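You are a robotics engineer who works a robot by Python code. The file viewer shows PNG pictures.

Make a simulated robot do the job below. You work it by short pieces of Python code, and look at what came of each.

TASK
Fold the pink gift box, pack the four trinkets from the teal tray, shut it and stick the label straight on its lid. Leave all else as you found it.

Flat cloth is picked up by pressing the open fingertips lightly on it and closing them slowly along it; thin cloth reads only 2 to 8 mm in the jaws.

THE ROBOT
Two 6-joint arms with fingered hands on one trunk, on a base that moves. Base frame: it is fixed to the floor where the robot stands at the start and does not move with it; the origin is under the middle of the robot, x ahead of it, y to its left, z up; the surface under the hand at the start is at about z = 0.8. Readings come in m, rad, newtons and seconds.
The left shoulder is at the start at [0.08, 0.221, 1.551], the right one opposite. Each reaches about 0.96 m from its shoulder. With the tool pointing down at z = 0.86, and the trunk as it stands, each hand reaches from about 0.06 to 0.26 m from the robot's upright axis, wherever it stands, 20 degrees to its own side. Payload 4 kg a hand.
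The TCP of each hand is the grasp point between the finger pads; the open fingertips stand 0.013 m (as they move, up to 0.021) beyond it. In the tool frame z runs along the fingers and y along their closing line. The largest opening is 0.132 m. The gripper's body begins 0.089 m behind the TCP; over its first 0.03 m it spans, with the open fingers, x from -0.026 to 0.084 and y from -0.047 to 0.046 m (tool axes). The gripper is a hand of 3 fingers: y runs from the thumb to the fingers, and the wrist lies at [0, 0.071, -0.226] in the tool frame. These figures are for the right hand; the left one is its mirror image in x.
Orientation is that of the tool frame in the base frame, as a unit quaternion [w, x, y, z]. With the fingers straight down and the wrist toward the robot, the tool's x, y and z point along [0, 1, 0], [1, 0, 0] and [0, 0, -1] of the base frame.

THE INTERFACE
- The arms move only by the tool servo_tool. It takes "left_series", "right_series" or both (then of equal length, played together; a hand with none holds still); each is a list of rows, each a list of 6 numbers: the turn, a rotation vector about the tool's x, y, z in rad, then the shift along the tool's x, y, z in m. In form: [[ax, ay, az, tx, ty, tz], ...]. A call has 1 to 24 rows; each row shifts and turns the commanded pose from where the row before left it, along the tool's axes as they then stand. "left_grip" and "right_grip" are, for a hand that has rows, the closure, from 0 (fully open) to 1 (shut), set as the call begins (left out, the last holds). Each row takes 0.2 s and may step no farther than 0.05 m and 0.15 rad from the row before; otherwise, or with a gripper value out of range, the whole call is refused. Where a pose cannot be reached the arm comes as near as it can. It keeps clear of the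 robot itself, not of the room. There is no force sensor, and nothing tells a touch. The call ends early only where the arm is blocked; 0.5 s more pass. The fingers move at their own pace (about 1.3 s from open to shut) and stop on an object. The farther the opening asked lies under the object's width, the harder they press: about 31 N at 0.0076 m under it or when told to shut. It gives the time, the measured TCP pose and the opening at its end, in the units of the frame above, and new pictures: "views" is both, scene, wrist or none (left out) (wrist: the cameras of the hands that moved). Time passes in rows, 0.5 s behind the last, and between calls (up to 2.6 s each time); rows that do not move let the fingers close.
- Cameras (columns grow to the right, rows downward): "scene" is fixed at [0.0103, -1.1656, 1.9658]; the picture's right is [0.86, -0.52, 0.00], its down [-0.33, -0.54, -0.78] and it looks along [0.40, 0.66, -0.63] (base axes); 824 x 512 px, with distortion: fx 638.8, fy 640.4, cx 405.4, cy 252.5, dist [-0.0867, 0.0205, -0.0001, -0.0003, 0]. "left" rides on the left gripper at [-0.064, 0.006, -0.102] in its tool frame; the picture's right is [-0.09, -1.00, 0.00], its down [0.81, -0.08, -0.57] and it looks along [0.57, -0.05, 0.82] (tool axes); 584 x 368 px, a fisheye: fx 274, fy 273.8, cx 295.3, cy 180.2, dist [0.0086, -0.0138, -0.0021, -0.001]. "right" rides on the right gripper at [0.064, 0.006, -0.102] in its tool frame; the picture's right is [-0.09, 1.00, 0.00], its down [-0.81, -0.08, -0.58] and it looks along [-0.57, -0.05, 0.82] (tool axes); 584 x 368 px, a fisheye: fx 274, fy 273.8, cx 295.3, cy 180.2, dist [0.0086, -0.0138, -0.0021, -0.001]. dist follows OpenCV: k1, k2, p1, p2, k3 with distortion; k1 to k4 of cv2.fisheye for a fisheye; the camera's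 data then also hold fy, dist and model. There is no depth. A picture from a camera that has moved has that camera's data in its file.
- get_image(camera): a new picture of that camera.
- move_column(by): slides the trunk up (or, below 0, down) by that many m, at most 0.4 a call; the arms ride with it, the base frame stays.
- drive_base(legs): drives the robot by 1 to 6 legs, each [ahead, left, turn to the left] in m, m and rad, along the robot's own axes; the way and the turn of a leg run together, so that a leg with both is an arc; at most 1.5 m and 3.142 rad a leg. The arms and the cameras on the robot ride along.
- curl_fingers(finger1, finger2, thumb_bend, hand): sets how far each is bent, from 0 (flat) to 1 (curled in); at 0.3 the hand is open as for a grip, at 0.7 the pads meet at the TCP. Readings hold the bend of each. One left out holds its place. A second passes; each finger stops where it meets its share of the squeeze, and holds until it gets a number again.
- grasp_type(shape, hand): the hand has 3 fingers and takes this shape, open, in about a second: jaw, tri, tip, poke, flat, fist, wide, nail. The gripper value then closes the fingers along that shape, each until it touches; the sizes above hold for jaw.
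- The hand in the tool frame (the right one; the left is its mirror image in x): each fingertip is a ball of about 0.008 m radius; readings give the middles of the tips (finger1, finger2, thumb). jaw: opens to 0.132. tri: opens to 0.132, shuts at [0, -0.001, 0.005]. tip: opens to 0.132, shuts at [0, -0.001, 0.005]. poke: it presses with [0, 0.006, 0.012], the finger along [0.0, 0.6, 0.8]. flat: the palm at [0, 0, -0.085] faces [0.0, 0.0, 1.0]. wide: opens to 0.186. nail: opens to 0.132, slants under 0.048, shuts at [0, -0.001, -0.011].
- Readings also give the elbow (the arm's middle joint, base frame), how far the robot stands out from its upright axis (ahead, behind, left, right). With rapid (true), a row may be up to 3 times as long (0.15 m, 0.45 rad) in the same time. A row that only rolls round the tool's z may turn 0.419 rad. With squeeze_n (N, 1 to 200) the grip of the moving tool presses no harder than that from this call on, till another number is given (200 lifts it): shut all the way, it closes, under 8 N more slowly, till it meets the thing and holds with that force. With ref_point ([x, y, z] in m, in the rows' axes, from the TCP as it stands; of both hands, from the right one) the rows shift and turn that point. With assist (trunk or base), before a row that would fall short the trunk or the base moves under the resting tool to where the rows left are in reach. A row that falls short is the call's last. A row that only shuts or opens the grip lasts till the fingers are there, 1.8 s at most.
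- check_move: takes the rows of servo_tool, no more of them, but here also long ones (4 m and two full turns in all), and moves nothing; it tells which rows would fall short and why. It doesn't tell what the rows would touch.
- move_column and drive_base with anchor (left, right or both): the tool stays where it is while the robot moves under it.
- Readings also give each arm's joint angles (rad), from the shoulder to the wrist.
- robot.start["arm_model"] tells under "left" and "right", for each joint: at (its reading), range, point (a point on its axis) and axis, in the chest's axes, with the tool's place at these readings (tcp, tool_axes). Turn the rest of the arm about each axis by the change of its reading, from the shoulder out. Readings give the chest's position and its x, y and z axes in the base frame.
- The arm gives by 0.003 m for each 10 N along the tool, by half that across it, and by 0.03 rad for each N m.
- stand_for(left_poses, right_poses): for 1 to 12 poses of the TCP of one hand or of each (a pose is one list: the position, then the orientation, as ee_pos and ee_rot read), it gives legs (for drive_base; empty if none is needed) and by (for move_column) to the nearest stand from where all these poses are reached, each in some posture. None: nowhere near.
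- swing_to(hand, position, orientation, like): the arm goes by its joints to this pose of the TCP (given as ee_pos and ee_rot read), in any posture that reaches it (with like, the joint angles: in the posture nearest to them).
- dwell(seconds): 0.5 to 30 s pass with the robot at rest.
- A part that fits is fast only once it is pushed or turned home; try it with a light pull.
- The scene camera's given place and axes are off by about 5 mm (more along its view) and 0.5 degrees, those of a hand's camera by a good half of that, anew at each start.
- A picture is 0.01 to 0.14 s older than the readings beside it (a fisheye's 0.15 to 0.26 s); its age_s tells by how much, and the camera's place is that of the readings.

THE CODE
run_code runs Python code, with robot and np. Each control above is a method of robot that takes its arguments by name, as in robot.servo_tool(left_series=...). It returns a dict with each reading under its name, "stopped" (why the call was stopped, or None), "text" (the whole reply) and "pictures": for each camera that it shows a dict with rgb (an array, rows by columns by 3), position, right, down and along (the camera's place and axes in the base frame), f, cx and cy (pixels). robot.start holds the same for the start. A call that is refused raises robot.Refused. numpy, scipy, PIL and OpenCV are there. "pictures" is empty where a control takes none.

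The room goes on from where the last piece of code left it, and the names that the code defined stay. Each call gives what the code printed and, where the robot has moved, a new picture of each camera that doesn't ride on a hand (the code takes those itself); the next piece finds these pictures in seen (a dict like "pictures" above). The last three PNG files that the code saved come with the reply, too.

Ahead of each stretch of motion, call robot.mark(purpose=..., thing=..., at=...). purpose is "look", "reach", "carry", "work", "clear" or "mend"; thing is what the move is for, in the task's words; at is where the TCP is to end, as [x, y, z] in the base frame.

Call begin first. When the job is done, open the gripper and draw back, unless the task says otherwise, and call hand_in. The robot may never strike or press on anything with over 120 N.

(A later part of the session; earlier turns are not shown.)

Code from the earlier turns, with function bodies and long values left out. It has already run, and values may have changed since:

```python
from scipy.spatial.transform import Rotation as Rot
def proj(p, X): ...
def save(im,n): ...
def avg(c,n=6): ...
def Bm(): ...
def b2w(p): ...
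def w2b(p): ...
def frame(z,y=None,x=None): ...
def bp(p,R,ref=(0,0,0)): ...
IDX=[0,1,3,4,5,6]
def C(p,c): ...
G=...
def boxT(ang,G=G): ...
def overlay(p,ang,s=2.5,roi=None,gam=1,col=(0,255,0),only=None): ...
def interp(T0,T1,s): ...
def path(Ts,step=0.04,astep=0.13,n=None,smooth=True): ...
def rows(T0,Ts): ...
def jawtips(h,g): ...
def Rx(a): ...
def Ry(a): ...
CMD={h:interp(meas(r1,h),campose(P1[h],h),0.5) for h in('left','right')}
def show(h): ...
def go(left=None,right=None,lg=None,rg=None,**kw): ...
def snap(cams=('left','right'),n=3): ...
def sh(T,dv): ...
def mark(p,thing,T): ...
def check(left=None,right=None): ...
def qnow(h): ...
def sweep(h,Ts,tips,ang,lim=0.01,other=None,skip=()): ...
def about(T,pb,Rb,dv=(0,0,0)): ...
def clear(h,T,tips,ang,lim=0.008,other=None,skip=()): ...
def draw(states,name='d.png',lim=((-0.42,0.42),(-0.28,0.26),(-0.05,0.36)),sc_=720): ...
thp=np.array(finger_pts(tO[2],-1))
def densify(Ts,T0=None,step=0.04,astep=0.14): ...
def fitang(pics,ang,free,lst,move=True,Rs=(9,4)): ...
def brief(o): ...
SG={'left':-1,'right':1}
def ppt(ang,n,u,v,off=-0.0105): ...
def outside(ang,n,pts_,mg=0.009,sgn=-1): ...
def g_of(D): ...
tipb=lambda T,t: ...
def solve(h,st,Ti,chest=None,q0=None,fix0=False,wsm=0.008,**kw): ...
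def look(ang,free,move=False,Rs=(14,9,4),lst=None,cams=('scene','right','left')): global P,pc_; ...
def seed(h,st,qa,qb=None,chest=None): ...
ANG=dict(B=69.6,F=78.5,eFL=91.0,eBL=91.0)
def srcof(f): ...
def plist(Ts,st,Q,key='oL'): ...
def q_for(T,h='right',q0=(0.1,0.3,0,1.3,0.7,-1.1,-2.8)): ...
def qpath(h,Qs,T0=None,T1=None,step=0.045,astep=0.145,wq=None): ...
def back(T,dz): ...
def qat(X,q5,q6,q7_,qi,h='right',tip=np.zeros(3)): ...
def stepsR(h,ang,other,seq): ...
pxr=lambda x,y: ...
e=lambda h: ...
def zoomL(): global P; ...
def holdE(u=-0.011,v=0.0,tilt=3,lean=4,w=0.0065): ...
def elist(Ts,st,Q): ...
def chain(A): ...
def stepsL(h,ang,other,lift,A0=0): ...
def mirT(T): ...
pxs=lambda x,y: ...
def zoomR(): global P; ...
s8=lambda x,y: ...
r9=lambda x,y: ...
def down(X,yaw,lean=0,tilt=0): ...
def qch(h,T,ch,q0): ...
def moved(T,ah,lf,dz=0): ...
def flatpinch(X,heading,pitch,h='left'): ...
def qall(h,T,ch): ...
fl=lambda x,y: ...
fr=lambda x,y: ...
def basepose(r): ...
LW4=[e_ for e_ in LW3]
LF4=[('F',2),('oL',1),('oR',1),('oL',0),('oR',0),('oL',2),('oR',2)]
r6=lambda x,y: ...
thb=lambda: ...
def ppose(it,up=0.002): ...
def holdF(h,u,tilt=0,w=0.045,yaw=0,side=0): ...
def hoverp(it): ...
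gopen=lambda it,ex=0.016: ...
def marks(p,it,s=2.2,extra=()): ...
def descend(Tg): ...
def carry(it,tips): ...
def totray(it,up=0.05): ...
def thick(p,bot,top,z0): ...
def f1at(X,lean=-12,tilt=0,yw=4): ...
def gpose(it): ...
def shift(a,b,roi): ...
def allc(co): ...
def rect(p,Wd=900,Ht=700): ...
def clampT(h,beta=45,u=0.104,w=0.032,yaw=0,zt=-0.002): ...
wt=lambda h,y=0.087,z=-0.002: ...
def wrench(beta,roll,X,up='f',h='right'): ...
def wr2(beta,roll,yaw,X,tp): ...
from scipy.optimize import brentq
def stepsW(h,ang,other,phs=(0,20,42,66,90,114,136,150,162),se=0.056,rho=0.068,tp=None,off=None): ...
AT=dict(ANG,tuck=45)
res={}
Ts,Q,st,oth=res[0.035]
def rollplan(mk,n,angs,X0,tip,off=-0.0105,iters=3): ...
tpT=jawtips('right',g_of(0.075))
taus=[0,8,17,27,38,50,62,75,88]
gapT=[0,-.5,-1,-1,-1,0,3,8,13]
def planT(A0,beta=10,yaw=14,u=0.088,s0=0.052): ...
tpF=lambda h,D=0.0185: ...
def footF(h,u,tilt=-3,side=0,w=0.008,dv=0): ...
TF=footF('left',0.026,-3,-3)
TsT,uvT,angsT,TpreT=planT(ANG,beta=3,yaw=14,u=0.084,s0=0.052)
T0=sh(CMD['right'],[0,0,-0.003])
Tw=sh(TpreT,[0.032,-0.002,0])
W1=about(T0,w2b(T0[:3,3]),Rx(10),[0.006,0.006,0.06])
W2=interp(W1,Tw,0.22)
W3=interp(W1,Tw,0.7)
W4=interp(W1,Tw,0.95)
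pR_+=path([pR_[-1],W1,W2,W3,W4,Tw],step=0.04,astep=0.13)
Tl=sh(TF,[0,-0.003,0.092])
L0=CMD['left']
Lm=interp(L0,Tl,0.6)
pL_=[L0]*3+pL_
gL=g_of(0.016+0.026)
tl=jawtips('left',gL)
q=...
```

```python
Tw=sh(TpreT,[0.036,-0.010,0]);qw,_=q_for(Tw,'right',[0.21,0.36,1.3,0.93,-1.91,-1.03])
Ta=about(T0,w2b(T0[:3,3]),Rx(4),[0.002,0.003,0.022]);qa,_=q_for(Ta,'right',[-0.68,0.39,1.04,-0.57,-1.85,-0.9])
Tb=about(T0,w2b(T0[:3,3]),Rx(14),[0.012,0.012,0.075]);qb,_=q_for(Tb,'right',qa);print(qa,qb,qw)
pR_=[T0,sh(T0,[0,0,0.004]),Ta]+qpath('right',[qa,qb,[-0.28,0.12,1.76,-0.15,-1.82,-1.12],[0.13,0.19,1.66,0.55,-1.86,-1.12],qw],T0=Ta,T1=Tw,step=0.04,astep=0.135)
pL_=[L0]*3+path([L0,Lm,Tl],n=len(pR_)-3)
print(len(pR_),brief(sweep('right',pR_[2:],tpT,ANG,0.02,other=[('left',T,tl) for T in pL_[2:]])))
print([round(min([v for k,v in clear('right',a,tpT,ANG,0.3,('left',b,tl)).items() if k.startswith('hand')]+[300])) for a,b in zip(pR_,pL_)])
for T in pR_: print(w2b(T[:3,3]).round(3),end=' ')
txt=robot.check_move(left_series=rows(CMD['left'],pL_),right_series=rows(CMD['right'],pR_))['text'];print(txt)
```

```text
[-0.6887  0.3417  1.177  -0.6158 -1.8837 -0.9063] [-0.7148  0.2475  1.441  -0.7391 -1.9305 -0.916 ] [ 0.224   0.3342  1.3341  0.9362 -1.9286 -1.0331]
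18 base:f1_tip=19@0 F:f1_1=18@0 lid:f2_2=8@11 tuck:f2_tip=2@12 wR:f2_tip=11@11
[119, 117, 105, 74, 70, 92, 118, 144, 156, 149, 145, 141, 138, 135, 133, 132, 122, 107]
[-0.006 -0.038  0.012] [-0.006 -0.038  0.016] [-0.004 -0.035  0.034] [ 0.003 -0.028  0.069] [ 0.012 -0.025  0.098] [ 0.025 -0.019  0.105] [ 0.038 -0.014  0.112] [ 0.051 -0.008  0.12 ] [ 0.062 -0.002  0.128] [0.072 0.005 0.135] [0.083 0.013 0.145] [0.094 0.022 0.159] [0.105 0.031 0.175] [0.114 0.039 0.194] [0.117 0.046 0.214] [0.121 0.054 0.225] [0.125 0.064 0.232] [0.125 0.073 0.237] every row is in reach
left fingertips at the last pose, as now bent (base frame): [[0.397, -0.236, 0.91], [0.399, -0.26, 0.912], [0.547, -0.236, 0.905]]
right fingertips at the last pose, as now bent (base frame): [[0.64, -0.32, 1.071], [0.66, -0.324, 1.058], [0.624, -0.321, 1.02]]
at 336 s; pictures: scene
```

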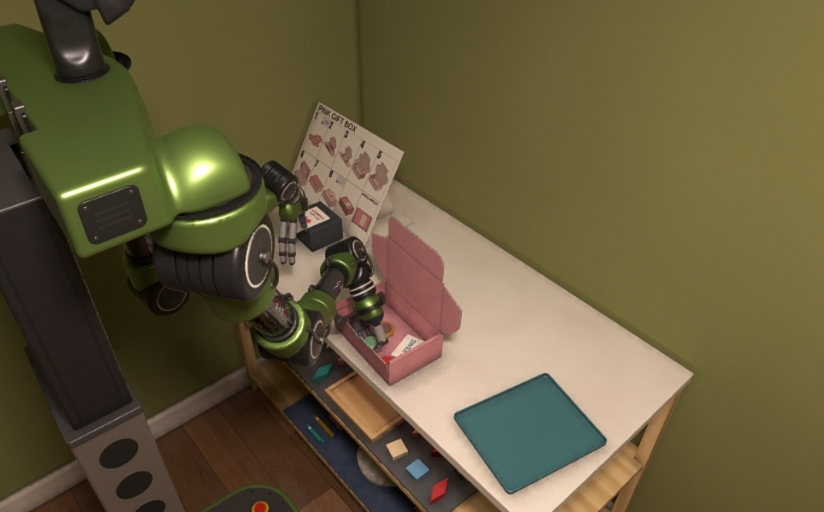

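```python
pR_=[T0,sh(T0,[0,0,0.004]),Ta]+qpath('right',[qa,qb,[-0.25,0.07,1.82,-0.15,-1.84,-1.12],[0.21,0.19,1.66,0.60,-1.88,-1.1],qw],T0=Ta,T1=Tw,step=0.04,astep=0.135)
pL_=[L0]*3+path([L0,Lm,Tl],n=len(pR_)-3)
fine=densify(pR_[2:],step=0.01,astep=0.04);sw=sweep('right',fine,tpT,ANG,0.025);print(len(pR_),brief(sw))
for T in pR_: print(w2b(T[:3,3]).round(3),end=' ')
txt=robot.check_move(left_series=rows(CMD['left'],pL_),right_series=rows(CMD['right'],pR_))['text'];print(txt)
if txt.startswith('every') and min(v[0] for v in sw.values())>=10:
    r=go(right=[T0])
    mark('reach','tuck flap of the lid (left hand: front wall)',Tw)
    r=go(left=pL_,right=pR_,lg=gL,rg=g_of(0.075),squeeze_n=31)
    A_=look(ANG,['B','F'],move=True,lst=LW4+LF4,cams=('right','left','scene')) if False else None
    P=snap(('scene','left','right'));save(np.hstack([overlay(P['left'],ANG,1.65),overlay(P['right'],ANG,1.65)]),'o.png')
```

```text
18 base:f1_tip=19@0 F:f1_1=18@0 table:f1_tip=21@0 sR:th_tip=19@20 iR:th_tip=19@20 oR:th_tip=22@21 lid:th_tip=17@60 wR:f2_tip=11@43 tuck:f1_tip=10@58
[-0.006 -0.038  0.012] [-0.006 -0.038  0.016] [-0.004 -0.035  0.034] [ 0.002 -0.027  0.07 ] [ 0.015 -0.027  0.098] [ 0.035 -0.025  0.106] [ 0.053 -0.023  0.112] [ 0.069 -0.02   0.12 ] [ 0.081 -0.016  0.127] [ 0.093 -0.008  0.135] [0.108 0.003 0.145] [0.124 0.016 0.158] [0.139 0.029 0.174] [0.149 0.04  0.193] [0.146 0.049 0.214] [0.136 0.056 0.228] [0.129 0.064 0.233] [0.125 0.073 0.237] every row is in reach
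left fingertips at the last pose, as now bent (base frame): [[0.397, -0.236, 0.91], [0.399, -0.26, 0.912], [0.547, -0.236, 0.905]]
right fingertips at the last pose, as now bent (base frame): [[0.64, -0.32, 1.071], [0.66, -0.324, 1.058], [0.624, -0.322, 1.02]]
right t 336.2 tcp [-0.0076 -0.0387  0.0129] err mm [-1.6 -0.4  1.3] deg [-0.4  0.1 -0. ] gap 0.0334 q [-0.68  0.39  1.04 -0.57 -1.85 -0.9 ] 
   tips tool [[11.4, 25.3, 5.4], [-11.4, 23.4, 5.3], [-0.5, -27.0, 4.3]] box [[-32.5, -50.7, 7.0], [-31.4, -27.9, 8.2], [19.4, -37.1, 8.6]]
left t 342.1 tcp [ 0.0258 -0.0849  0.1076] err mm [ 0.  -2.5  3.1] deg [ 0.1 -0.4  0. ] gap 0.0241 q [-0.6  -0.03  1.88 -0.3  -1.26 -2.57] 
   tips tool [[-12.2, 19.9, 5.1], [12.2, 19.6, 4.9], [0.5, -21.9, 4.3]] box [[13.9, -105.0, 102.8], [38.2, -104.7, 104.4], [26.6, -63.2, 102.2]]
right t 342.1 tcp [0.1244 0.0747 0.2374] err mm [-0.4  1.6  0.4] deg [0.2 0.  0.1] gap 0.0577 q [ 0.22  0.34  1.33  0.93 -1.93 -1.04] 
   tips tool [[11.7, 37.2, 5.2], [-11.8, 36.4, 6.5], [0.4, -37.9, 3.6]] box [[119.6, 84.6, 275.2], [123.1, 104.2, 262.6], [118.0, 56.1, 204.8]]
at 342 s; pictures: scene, o.png
```

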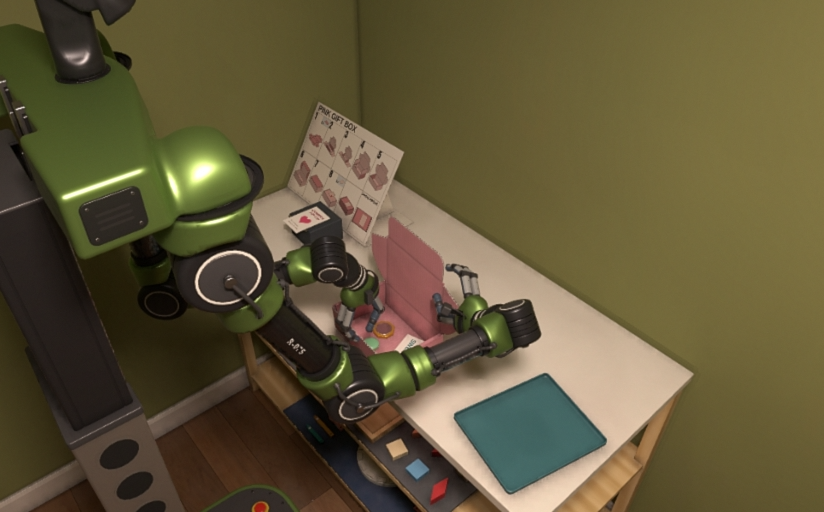

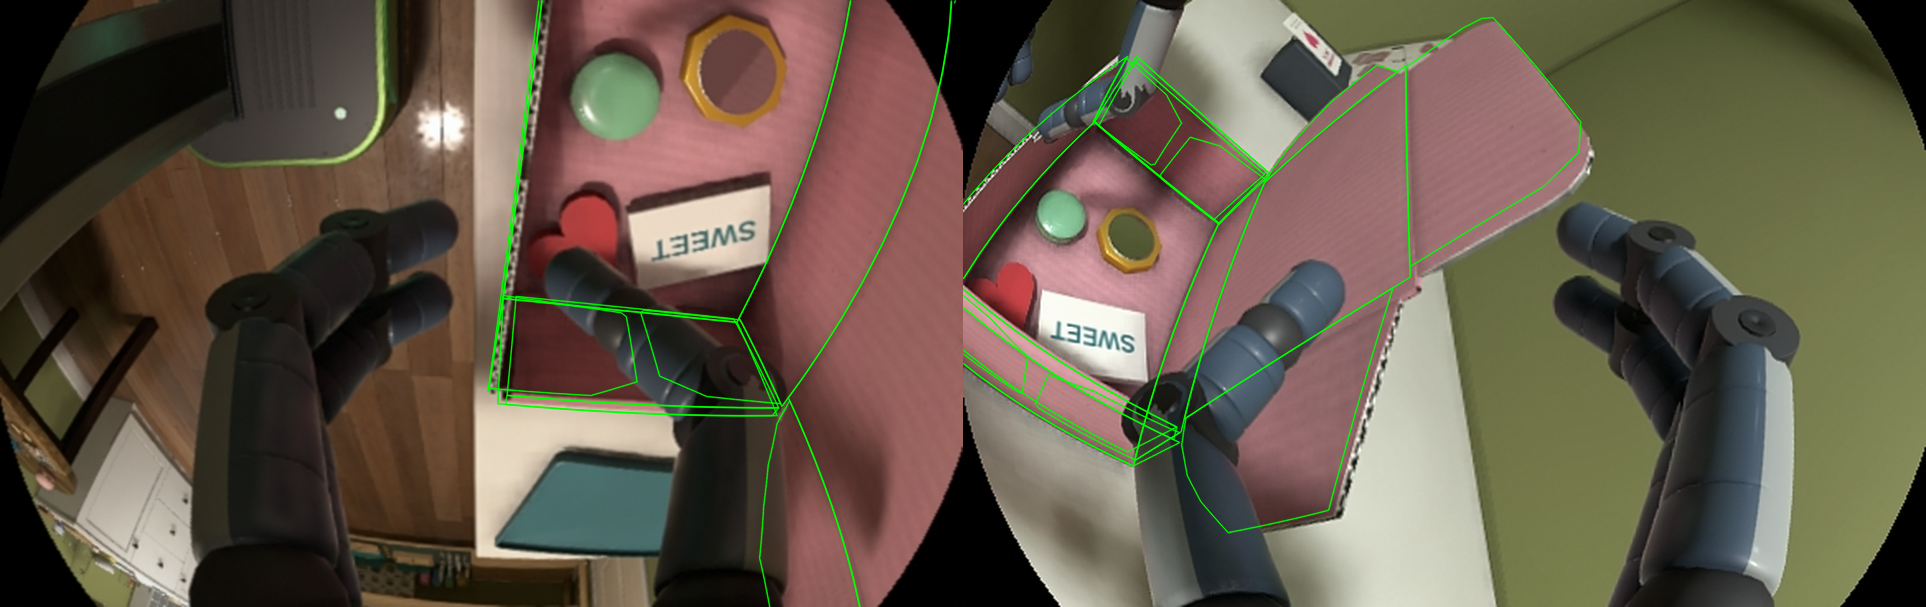

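```python
pr=P['right'];pl=P['left']
save(overlay(pr,ANG,5,(200,0,480,340),0.8),'r.png')
Rc_=dict(tuckR=(pr,));
print(w2b(pr['position']),w2b(pl['position']))
# picked by eye: inner-face corners in the right picture
for nm,X in dict(wingTop=ppt(ANG,'wR',G['we'],.2695,0),tuckFoot=ppt(ANG,'tuck',G['at'],.30,0),tuckTop=ppt(ANG,'tuck',G['at'],G['tk']-.02,0),tuckL=ppt(ANG,'tuck',-G['at']+.02,G['tk'],0)).items():
    m=proj(pr,b2w(X)[None])[0];J=[(proj(pr,b2w(X+e_)[None])[0]-m).round(2) for e_ in np.eye(3)*0.001];print(nm,m.round(1),((m-[200,0]+.5)*5).round(),J)
```

```text
[0.2074 0.001  0.2812] [-0.0443 -0.0894  0.2066]
wingTop [221.1 308.8] [ 108. 1546.] [array([-0.06,  2.17]), array([1.75, 0.54]), array([ 1.54, -0.39])]
tuckFoot [270.4 161.1] [355. 808.] [array([0.04, 1.3 ]), array([1.2 , 1.08]), array([ 1.5 , -0.92])]
tuckTop [351.  112.9] [758. 567.] [array([0.52, 1.15]), array([0.97, 1.43]), array([ 1.82, -1.06])]
tuckL [320.7  10.2] [606.  54.] [array([0.17, 0.18]), array([0.53, 0.74]), array([ 0.8, -0.5])]
at 342 s; pictures: r.png
```

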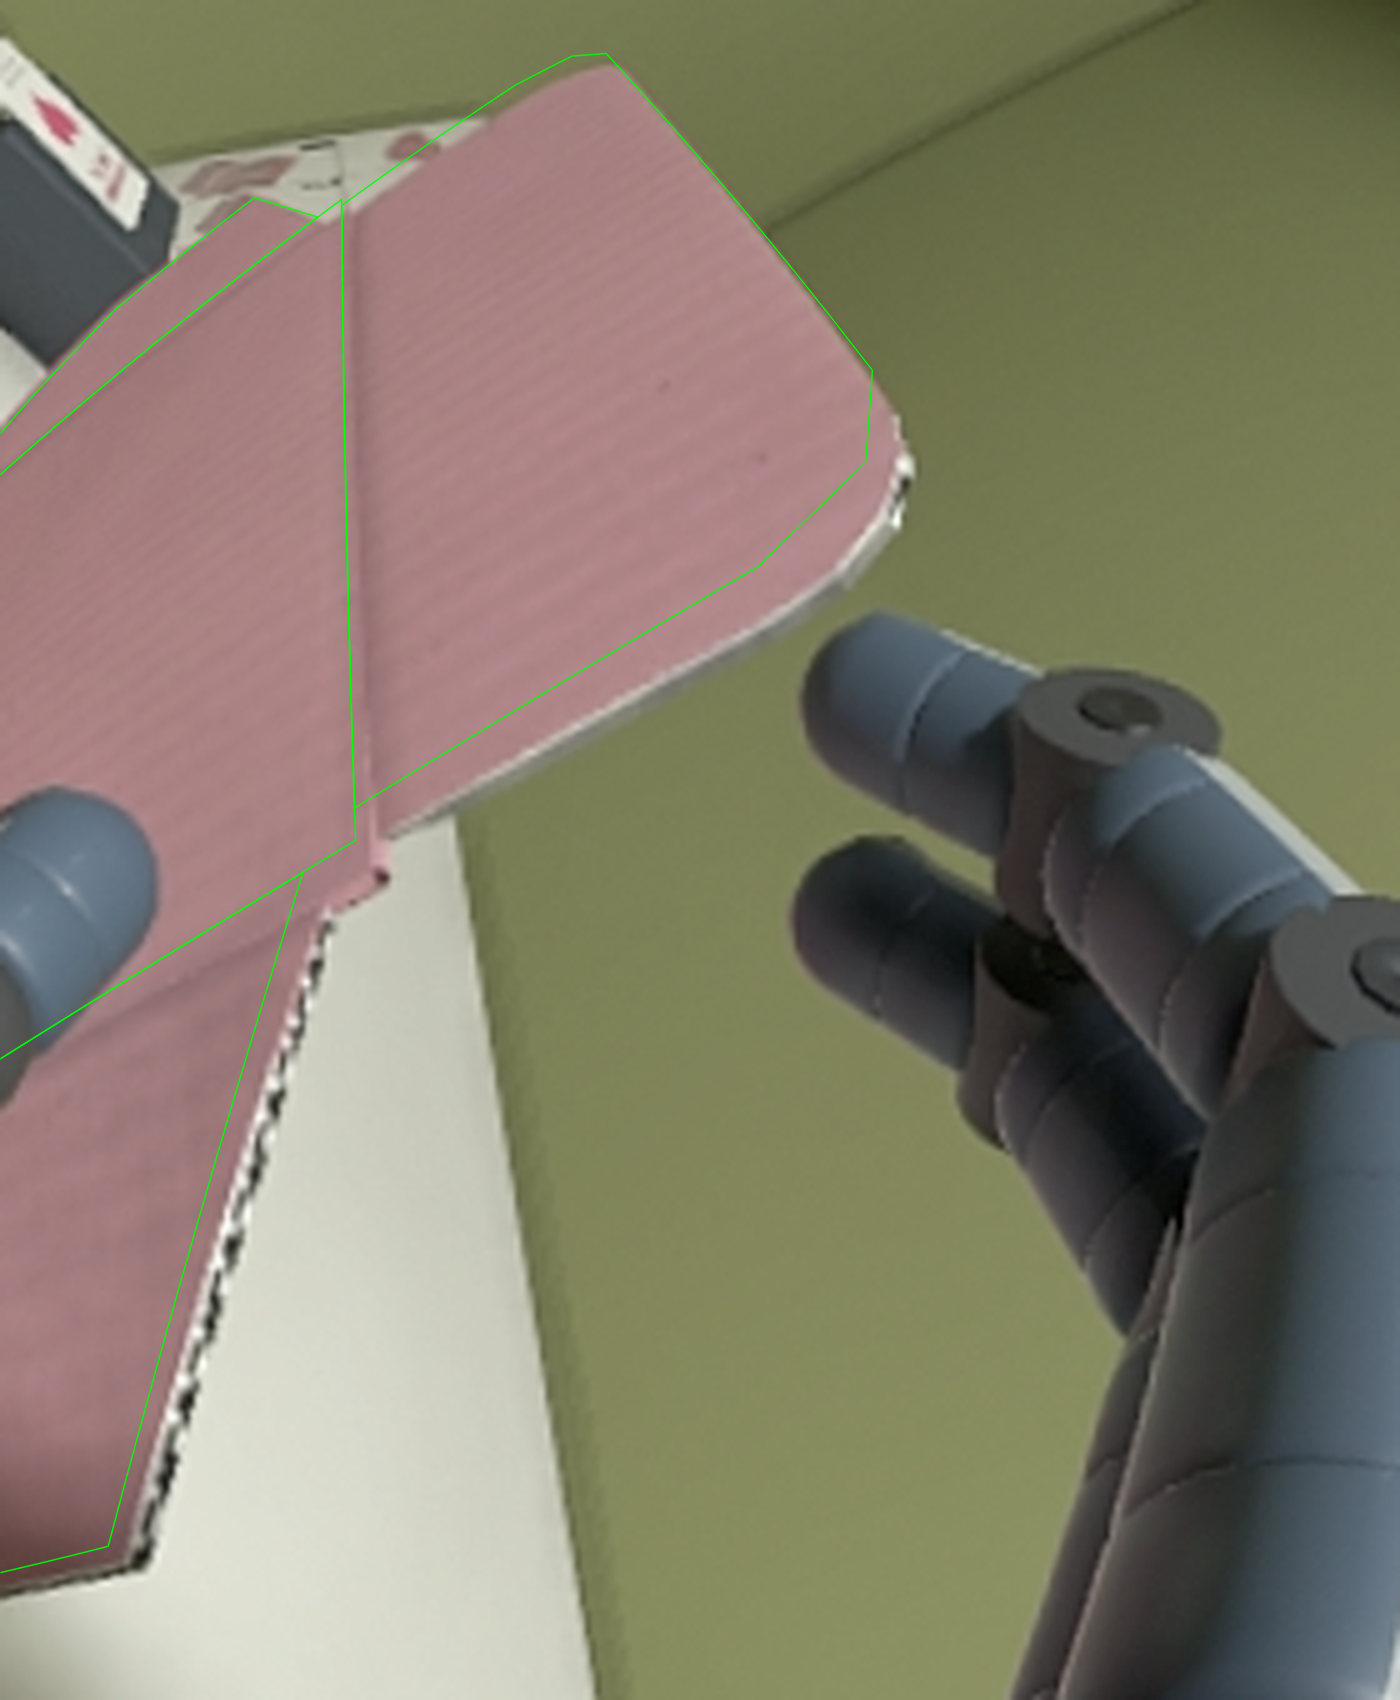

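```python
ANG['B']=89.0;ANG['F']=86.5
TF=footF('left',0.026,-3,-3);TF0=sh(TF,[0,0.001,0.0005])
Ts=[sh(TF0,[0,-0.0015,0.06]),sh(TF0,[0,-0.001,0.03]),sh(TF0,[0,0,0.009]),TF0]
print(brief(sweep('left',Ts,tl,ANG,0.015)))
mark('reach','front wall of the box (to hold it)',TF)
r=go(left=Ts)
pl=C(avg('left',2),'left');save(overlay(pl,ANG,2.5,gam=0.7,only=['F','base']),'l.png')
```

```text
F:f1_tip=11@0 base:th_tip=0@3 table:th_tip=2@3
left t 343.5 tcp [ 0.026  -0.0812  0.0152] err mm [ 0.2 -2.8  2.2] deg [ 0.  -0.2 -0.2] gap 0.0241 q [-0.6  -0.03  1.6  -0.33 -1.   -2.48] 
   tips tool [[-12.2, 19.9, 5.1], [12.2, 19.6, 4.9], [0.5, -21.9, 4.3]] box [[14.0, -101.3, 10.5], [38.4, -101.0, 12.0], [26.9, -59.5, 9.8]]
at 344 s; pictures: scene, l.png
```

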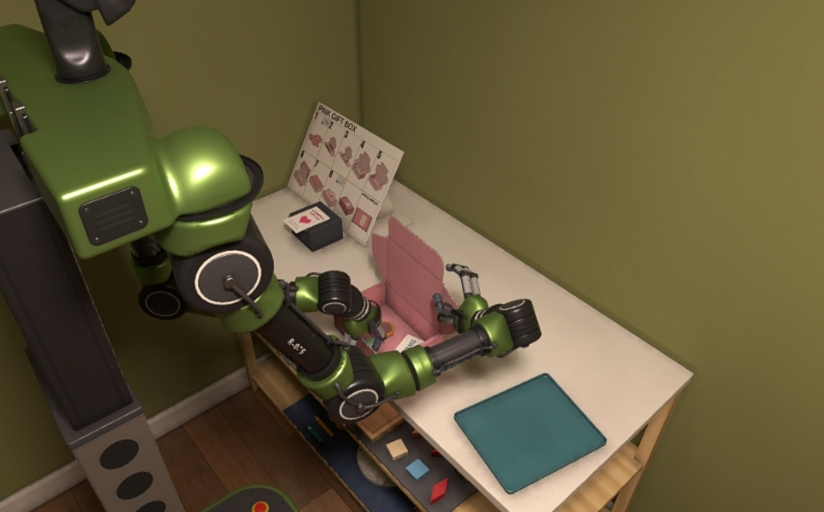

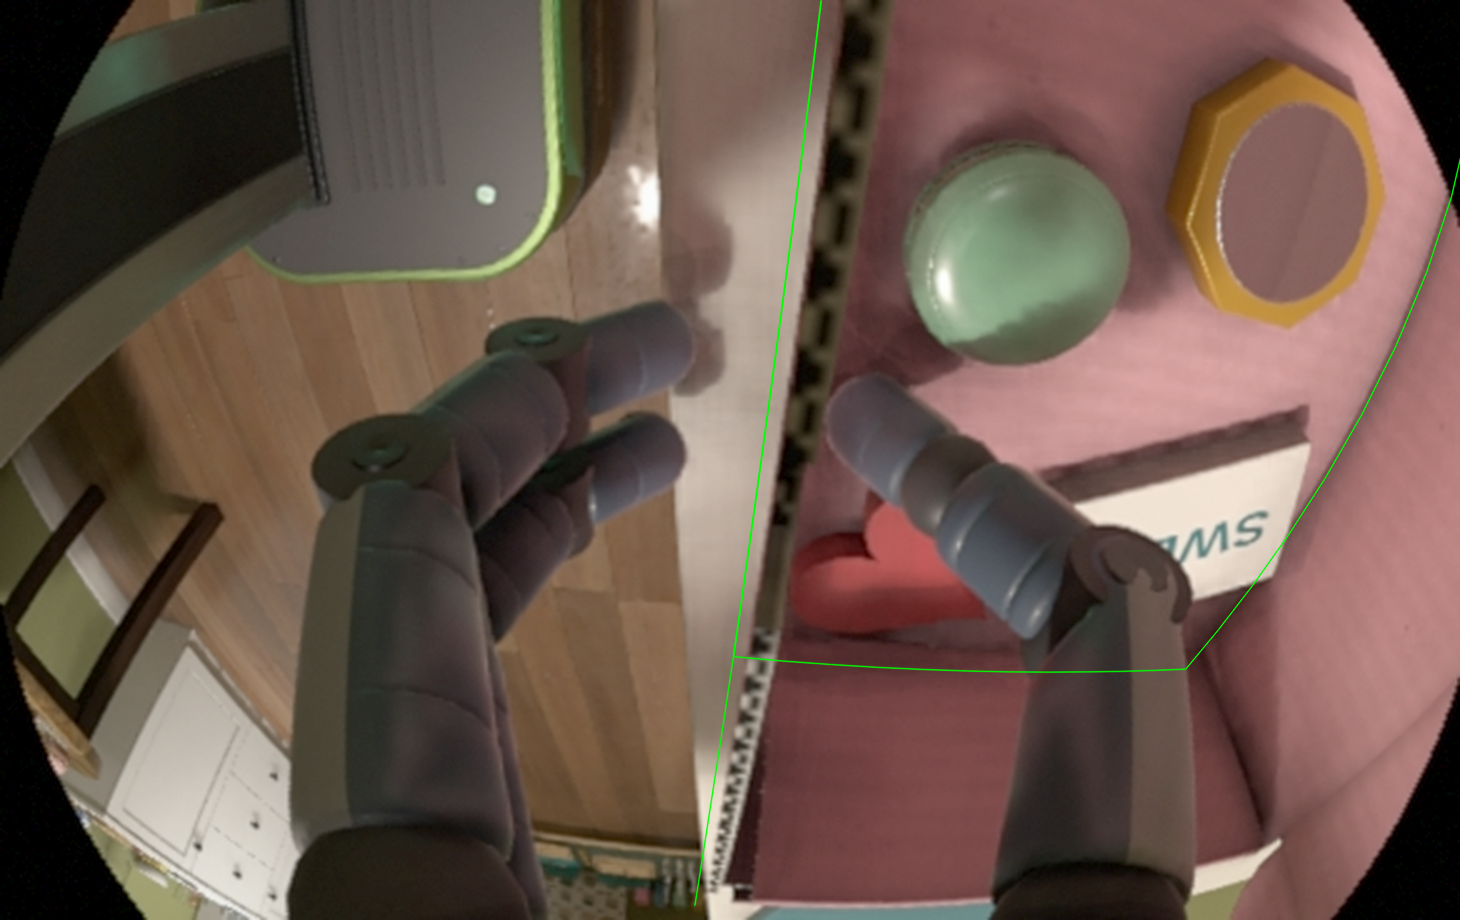

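```python
T=sh(CMD['left'],[0,0.005,0])
mark('work','front wall of the box: hold it down',T)
r=go(left=[T,T,T,T,sh(T,[0,0,-0.003]),sh(T,[0,0,-0.007])],lg=1.0,squeeze_n=31)
P=snap(('scene','left','right'));save(np.hstack([overlay(P['left'],ANG,1.65,gam=.8),overlay(P['right'],ANG,1.65)]),'o.png')
```

```text
left t 345.3 tcp [ 0.0264 -0.0737  0.0119] err mm [ 0.7 -0.3  5.9] deg [ 0.3 -0.5  0. ] gap 0.0007 q [-0.59 -0.01  1.57 -0.33 -0.99 -2.49] 
   tips tool [[-13.2, 7.4, 5.5], [12.0, 6.8, 5.1], [-0.4, -6.0, 1.8]] box [[13.6, -81.3, 6.0], [38.7, -80.7, 7.9], [26.2, -67.8, 9.8]]
at 345 s; pictures: scene, o.png
```

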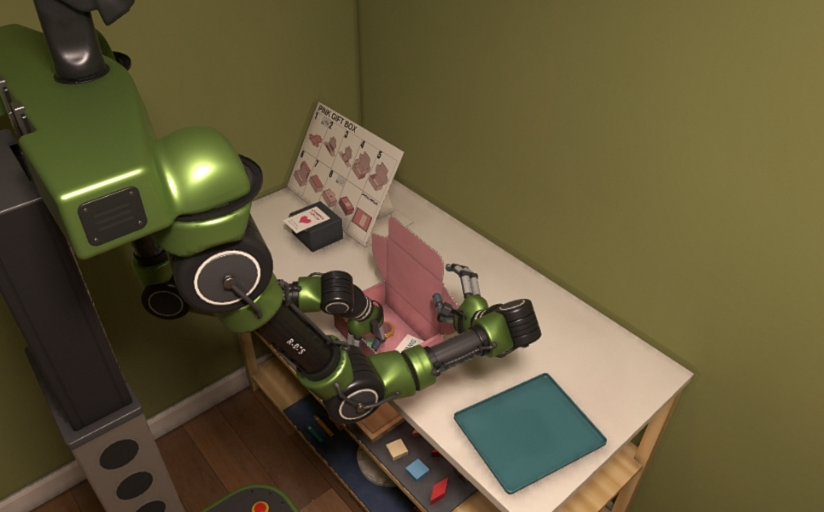

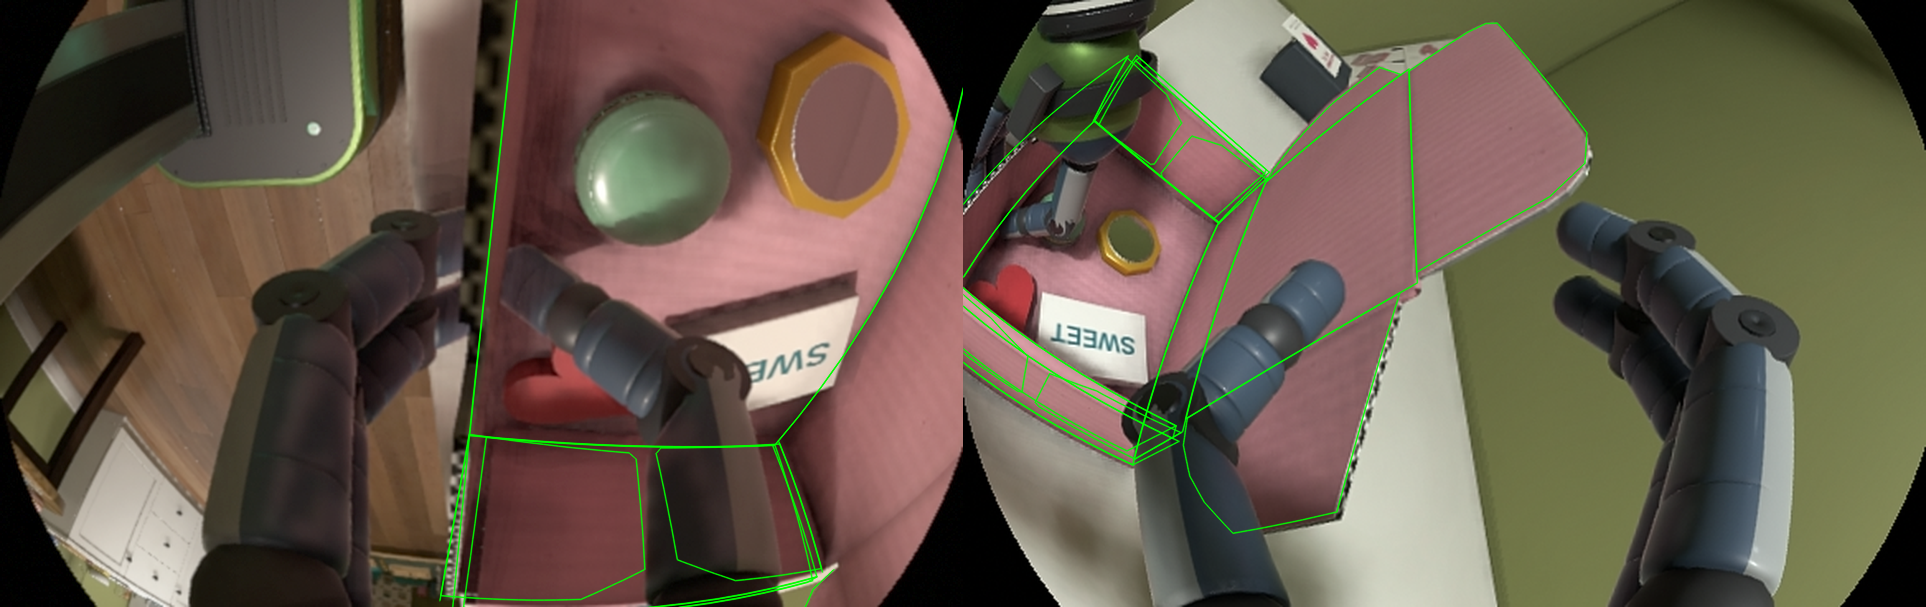

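```python
ANG['B']=88.9
TsT,uvT,angsT,TpreT=planT(ANG,beta=3,yaw=14,u=0.084,s0=0.052)
cv_=[0,-0.001,0];TsT=[sh(T,cv_) for T in TsT];TpreT=sh(TpreT,cv_)
Ts=[sh(TpreT,[0.036,-0.002,0]),sh(TpreT,[0.024,0,0]),TpreT]
print(brief(sweep('right',densify(Ts,CMD['right'],0.004),tpT,ANG,0.012)))
Ts2=densify(TsT[:5],TpreT,0.02,0.14)
txt=robot.check_move(right_series=rows(CMD['right'],Ts+Ts2))['text'];print(txt,len(Ts2))
if txt.startswith('every'):
    mark('reach','tuck flap of the lid',TpreT)
    r=go(left=[sh(CMD['left'],[0,0,-0.0015])],right=Ts)
    P=snap(('scene','right'),2);save(overlay(P['right'],ANG,2.5),'o.png')
```

```text
tuck:f1_2=6@9 wR:th_tip=6@4 lid:th_tip=5@6
every row is in reach
right fingertips at the last pose, as now bent (base frame): [[0.619, -0.287, 1.076], [0.643, -0.29, 1.077], [0.634, -0.294, 1.002]] 5
left t 346.5 tcp [ 0.0265 -0.0736  0.0117] err mm [ 0.8 -0.2  7.2] deg [ 0.3 -0.5  0. ] gap 0.0007 q [-0.59 -0.01  1.57 -0.33 -0.99 -2.48] 
   tips tool [[-13.2, 7.4, 5.5], [12.0, 6.8, 5.1], [-0.4, -6.0, 1.8]] box [[13.7, -81.2, 5.8], [38.8, -80.6, 7.7], [26.3, -67.7, 9.6]]
right t 346.5 tcp [0.0898 0.088  0.2374] err mm [1.2 1.4 0.6] deg [ 0.  -0.2  0.1] gap 0.0577 q [ 0.15  0.37  1.28  0.94 -1.87 -1.  ] 
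   tips tool [[11.7, 37.2, 5.2], [-11.8, 36.4, 6.5], [0.4, -37.9, 3.6]] box [[85.0, 98.8, 274.9], [88.5, 118.1, 261.9], [83.4, 68.7, 205.2]]
at 346 s; pictures: scene, o.png
```

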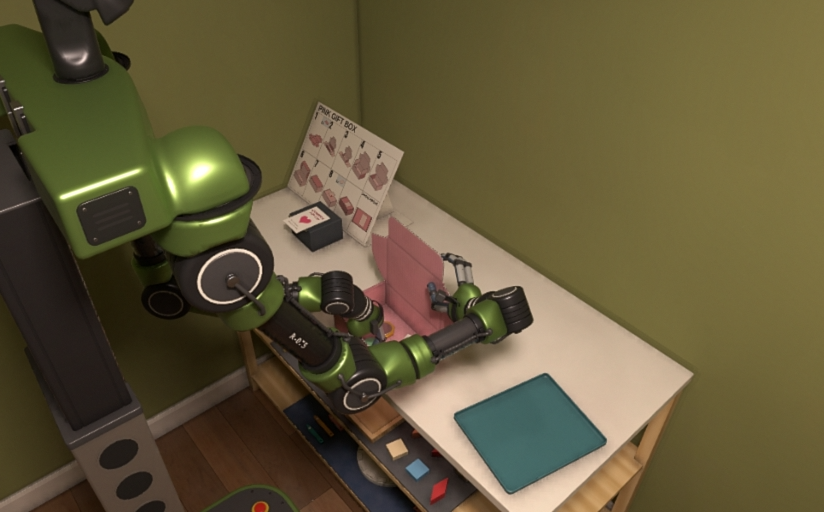

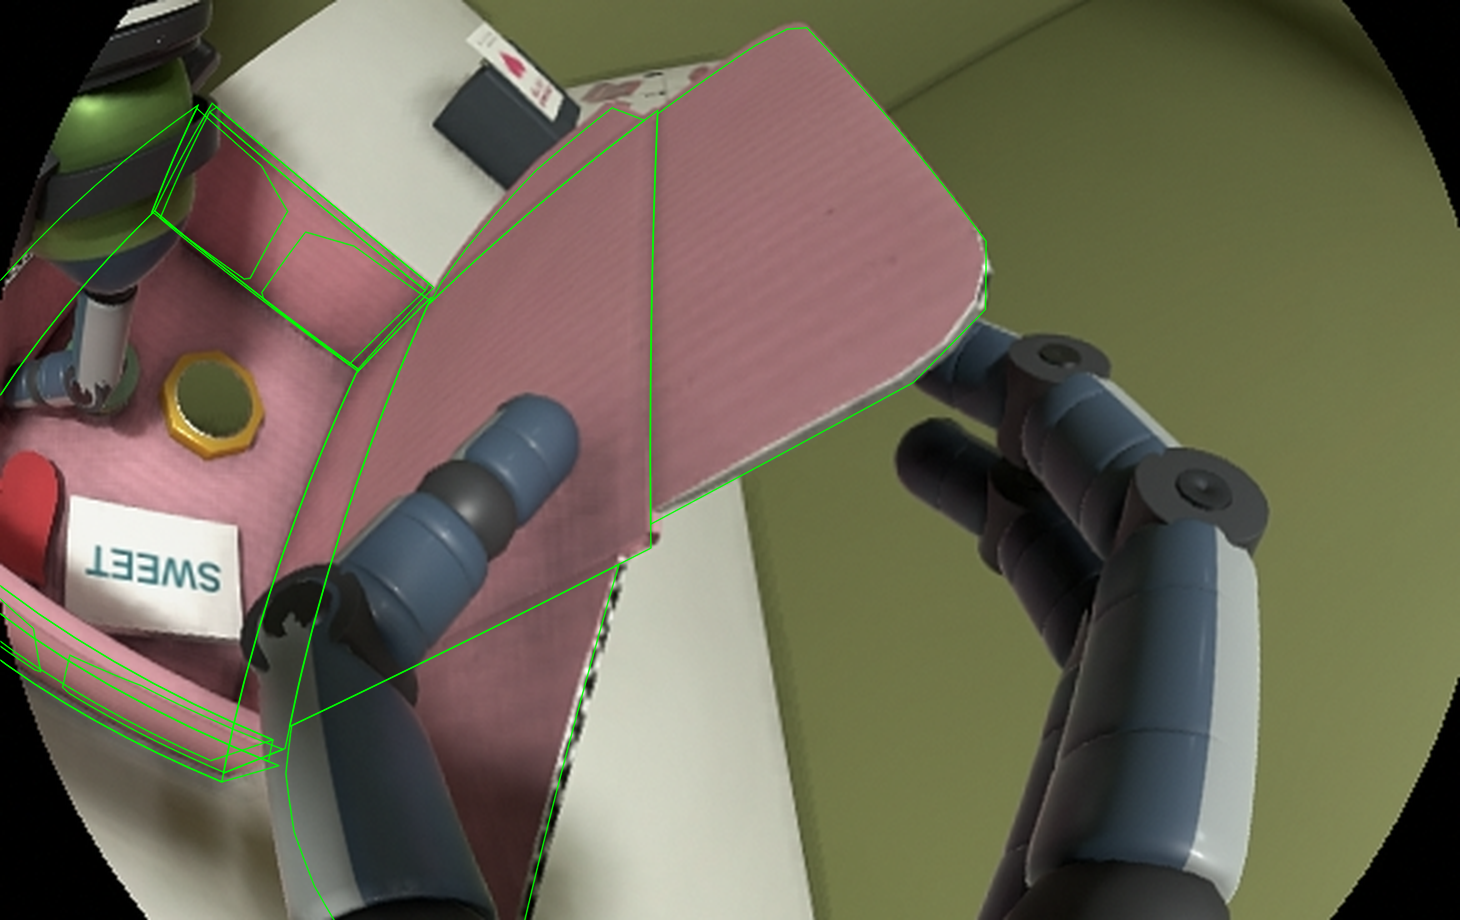

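```python
mark('work','tuck flap: fold it',TsT[-1])
r=go(right=densify(TsT[:6],TpreT,0.02,0.14))
show('left')
P=snap(('scene','right','left'),2);save(overlay(P['right'],dict(ANG,tuck=50),2.5),'o.png')
```

```text
right t 348.3 tcp [0.0946 0.0668 0.231 ] err mm [0.  1.2 2.2] deg [-0.5  0.6  0.2] gap 0.0563 q [ 0.15  0.16  1.58  0.8  -1.48 -1.46] 
   tips tool [[12.5, 38.7, 4.1], [-11.8, 36.4, 6.5], [0.4, -35.7, 4.2]] box [[84.7, 50.7, 267.2], [88.3, 74.9, 268.4], [93.2, 72.2, 195.5]]
left t 348.3 tcp [ 0.0272 -0.073   0.0107] err mm [1.4 0.3 6.2] deg [ 0.3 -0.4  0. ] gap 0.0009 q [-0.59 -0.    1.57 -0.33 -0.98 -2.48] 
   tips tool [[-13.2, 7.4, 5.5], [12.0, 6.8, 5.1], [-0.4, -6.0, 1.8]] box [[14.3, -80.7, 4.8], [39.5, -80.1, 6.6], [26.9, -67.1, 8.6]]
at 348 s; pictures: scene, o.png
```

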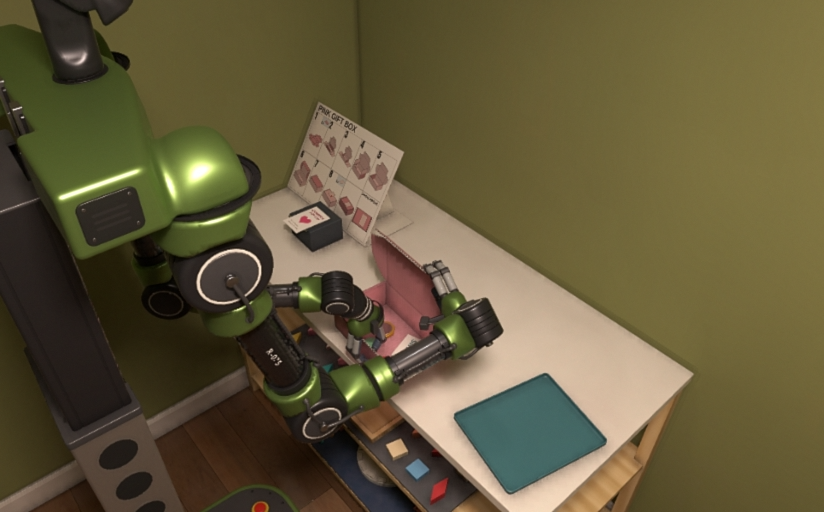

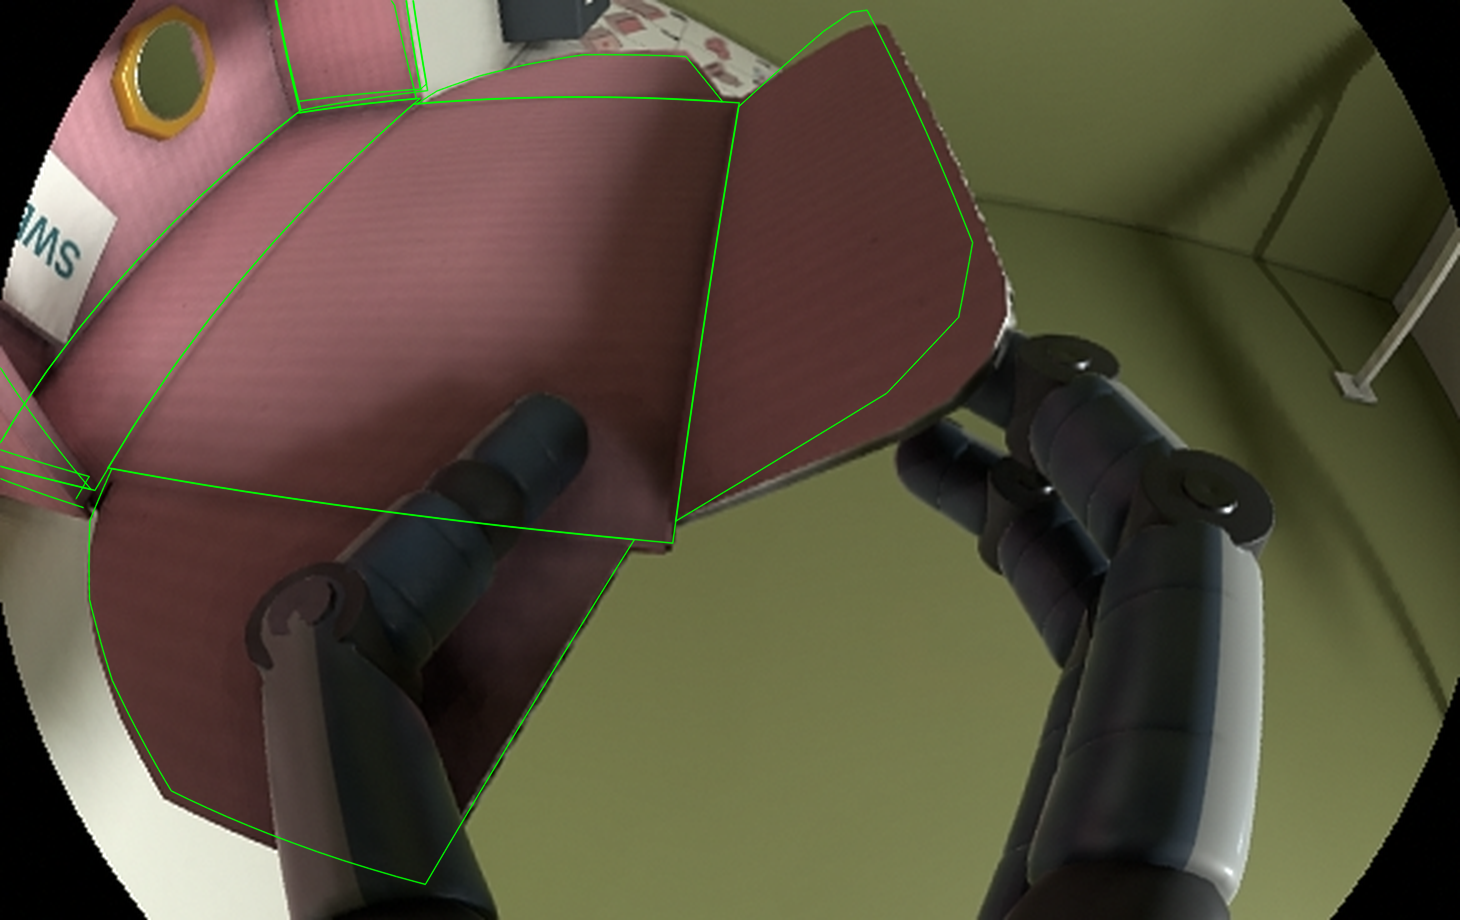

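```python
taus=[0,8,17,27,38,50,62,75,86,96];gapT=[0,-.5,-1,-1,-1,0,4,9,12,13]
TsT,uvT,angsT,_=planT(ANG,beta=3,yaw=14,u=0.084,s0=0.052);TsT=[sh(T,cv_) for T in TsT]
print(clear('right',TsT[-1],tpT,angsT[-1],0.012))
out=[TsT[6],TsT[7],TsT[8],TsT[9],TsT[9],sh(TsT[8],[0.002,0,0.001]),sh(TsT[7],[0.008,0,0.004]),sh(TsT[7],[0.026,-0.002,0.014]),sh(TsT[7],[0.05,-0.004,0.022])]
print([tipb(T,tpT[0]).round(3) for T in out[-3:]],brief(sweep('right',out[-2:],tpT,dict(ANG,tuck=45),0.015)))
r=go(right=out)
P=snap(('scene','right','left'),2);AT=dict(ANG,tuck=45)
AT,pc=fitang([P['right']],AT,['tuck','B'],[('tuck',1),('tuck',4),('tuck',7),('wL',4),('wL',5),('wL',3),('wR',5),('wR',4)],move=False,Rs=(20,12,6))
save(overlay(pc[0],AT,2.5),'o.png')
```

```text
{'tuck:f1_2': 5, 'tuck:f1_tip': 3, 'tuck:f2_2': 6, 'tuck:f2_tip': 4}
[array([0.092, 0.039, 0.25 ]), array([0.11 , 0.037, 0.26 ]), array([0.134, 0.035, 0.268])] tuck:f1_tip=4@0 wR:th_2=12@0
right t 351.5 tcp [0.1451 0.0521 0.2347] err mm [0.3 0.7 1. ] deg [-0.1  0.3  0.1] gap 0.0584 q [ 0.27  0.13  1.63  0.82 -1.56 -1.55] 
   tips tool [[11.1, 38.3, 5.1], [-12.2, 35.9, 5.0], [0.1, -38.0, 4.1]] box [[134.0, 36.5, 270.1], [139.9, 59.1, 271.9], [144.5, 59.2, 197.2]]
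box [ 0.5531 -0.2086  0.8059] 4.79 {'B': 87.8, 'F': 86.5, 'eFL': 90.0, 'eBL': 90.0, 'oL': 88.0, 'sL': 90.0, 'iL': 91.0, 'eBR': 90.0, 'eFR': 90.0, 'oR': 88.0, 'sR': 90.0, 'iR': 91.0, 'tuck': 25.2} [38]
at 351 s; pictures: scene, o.png
```

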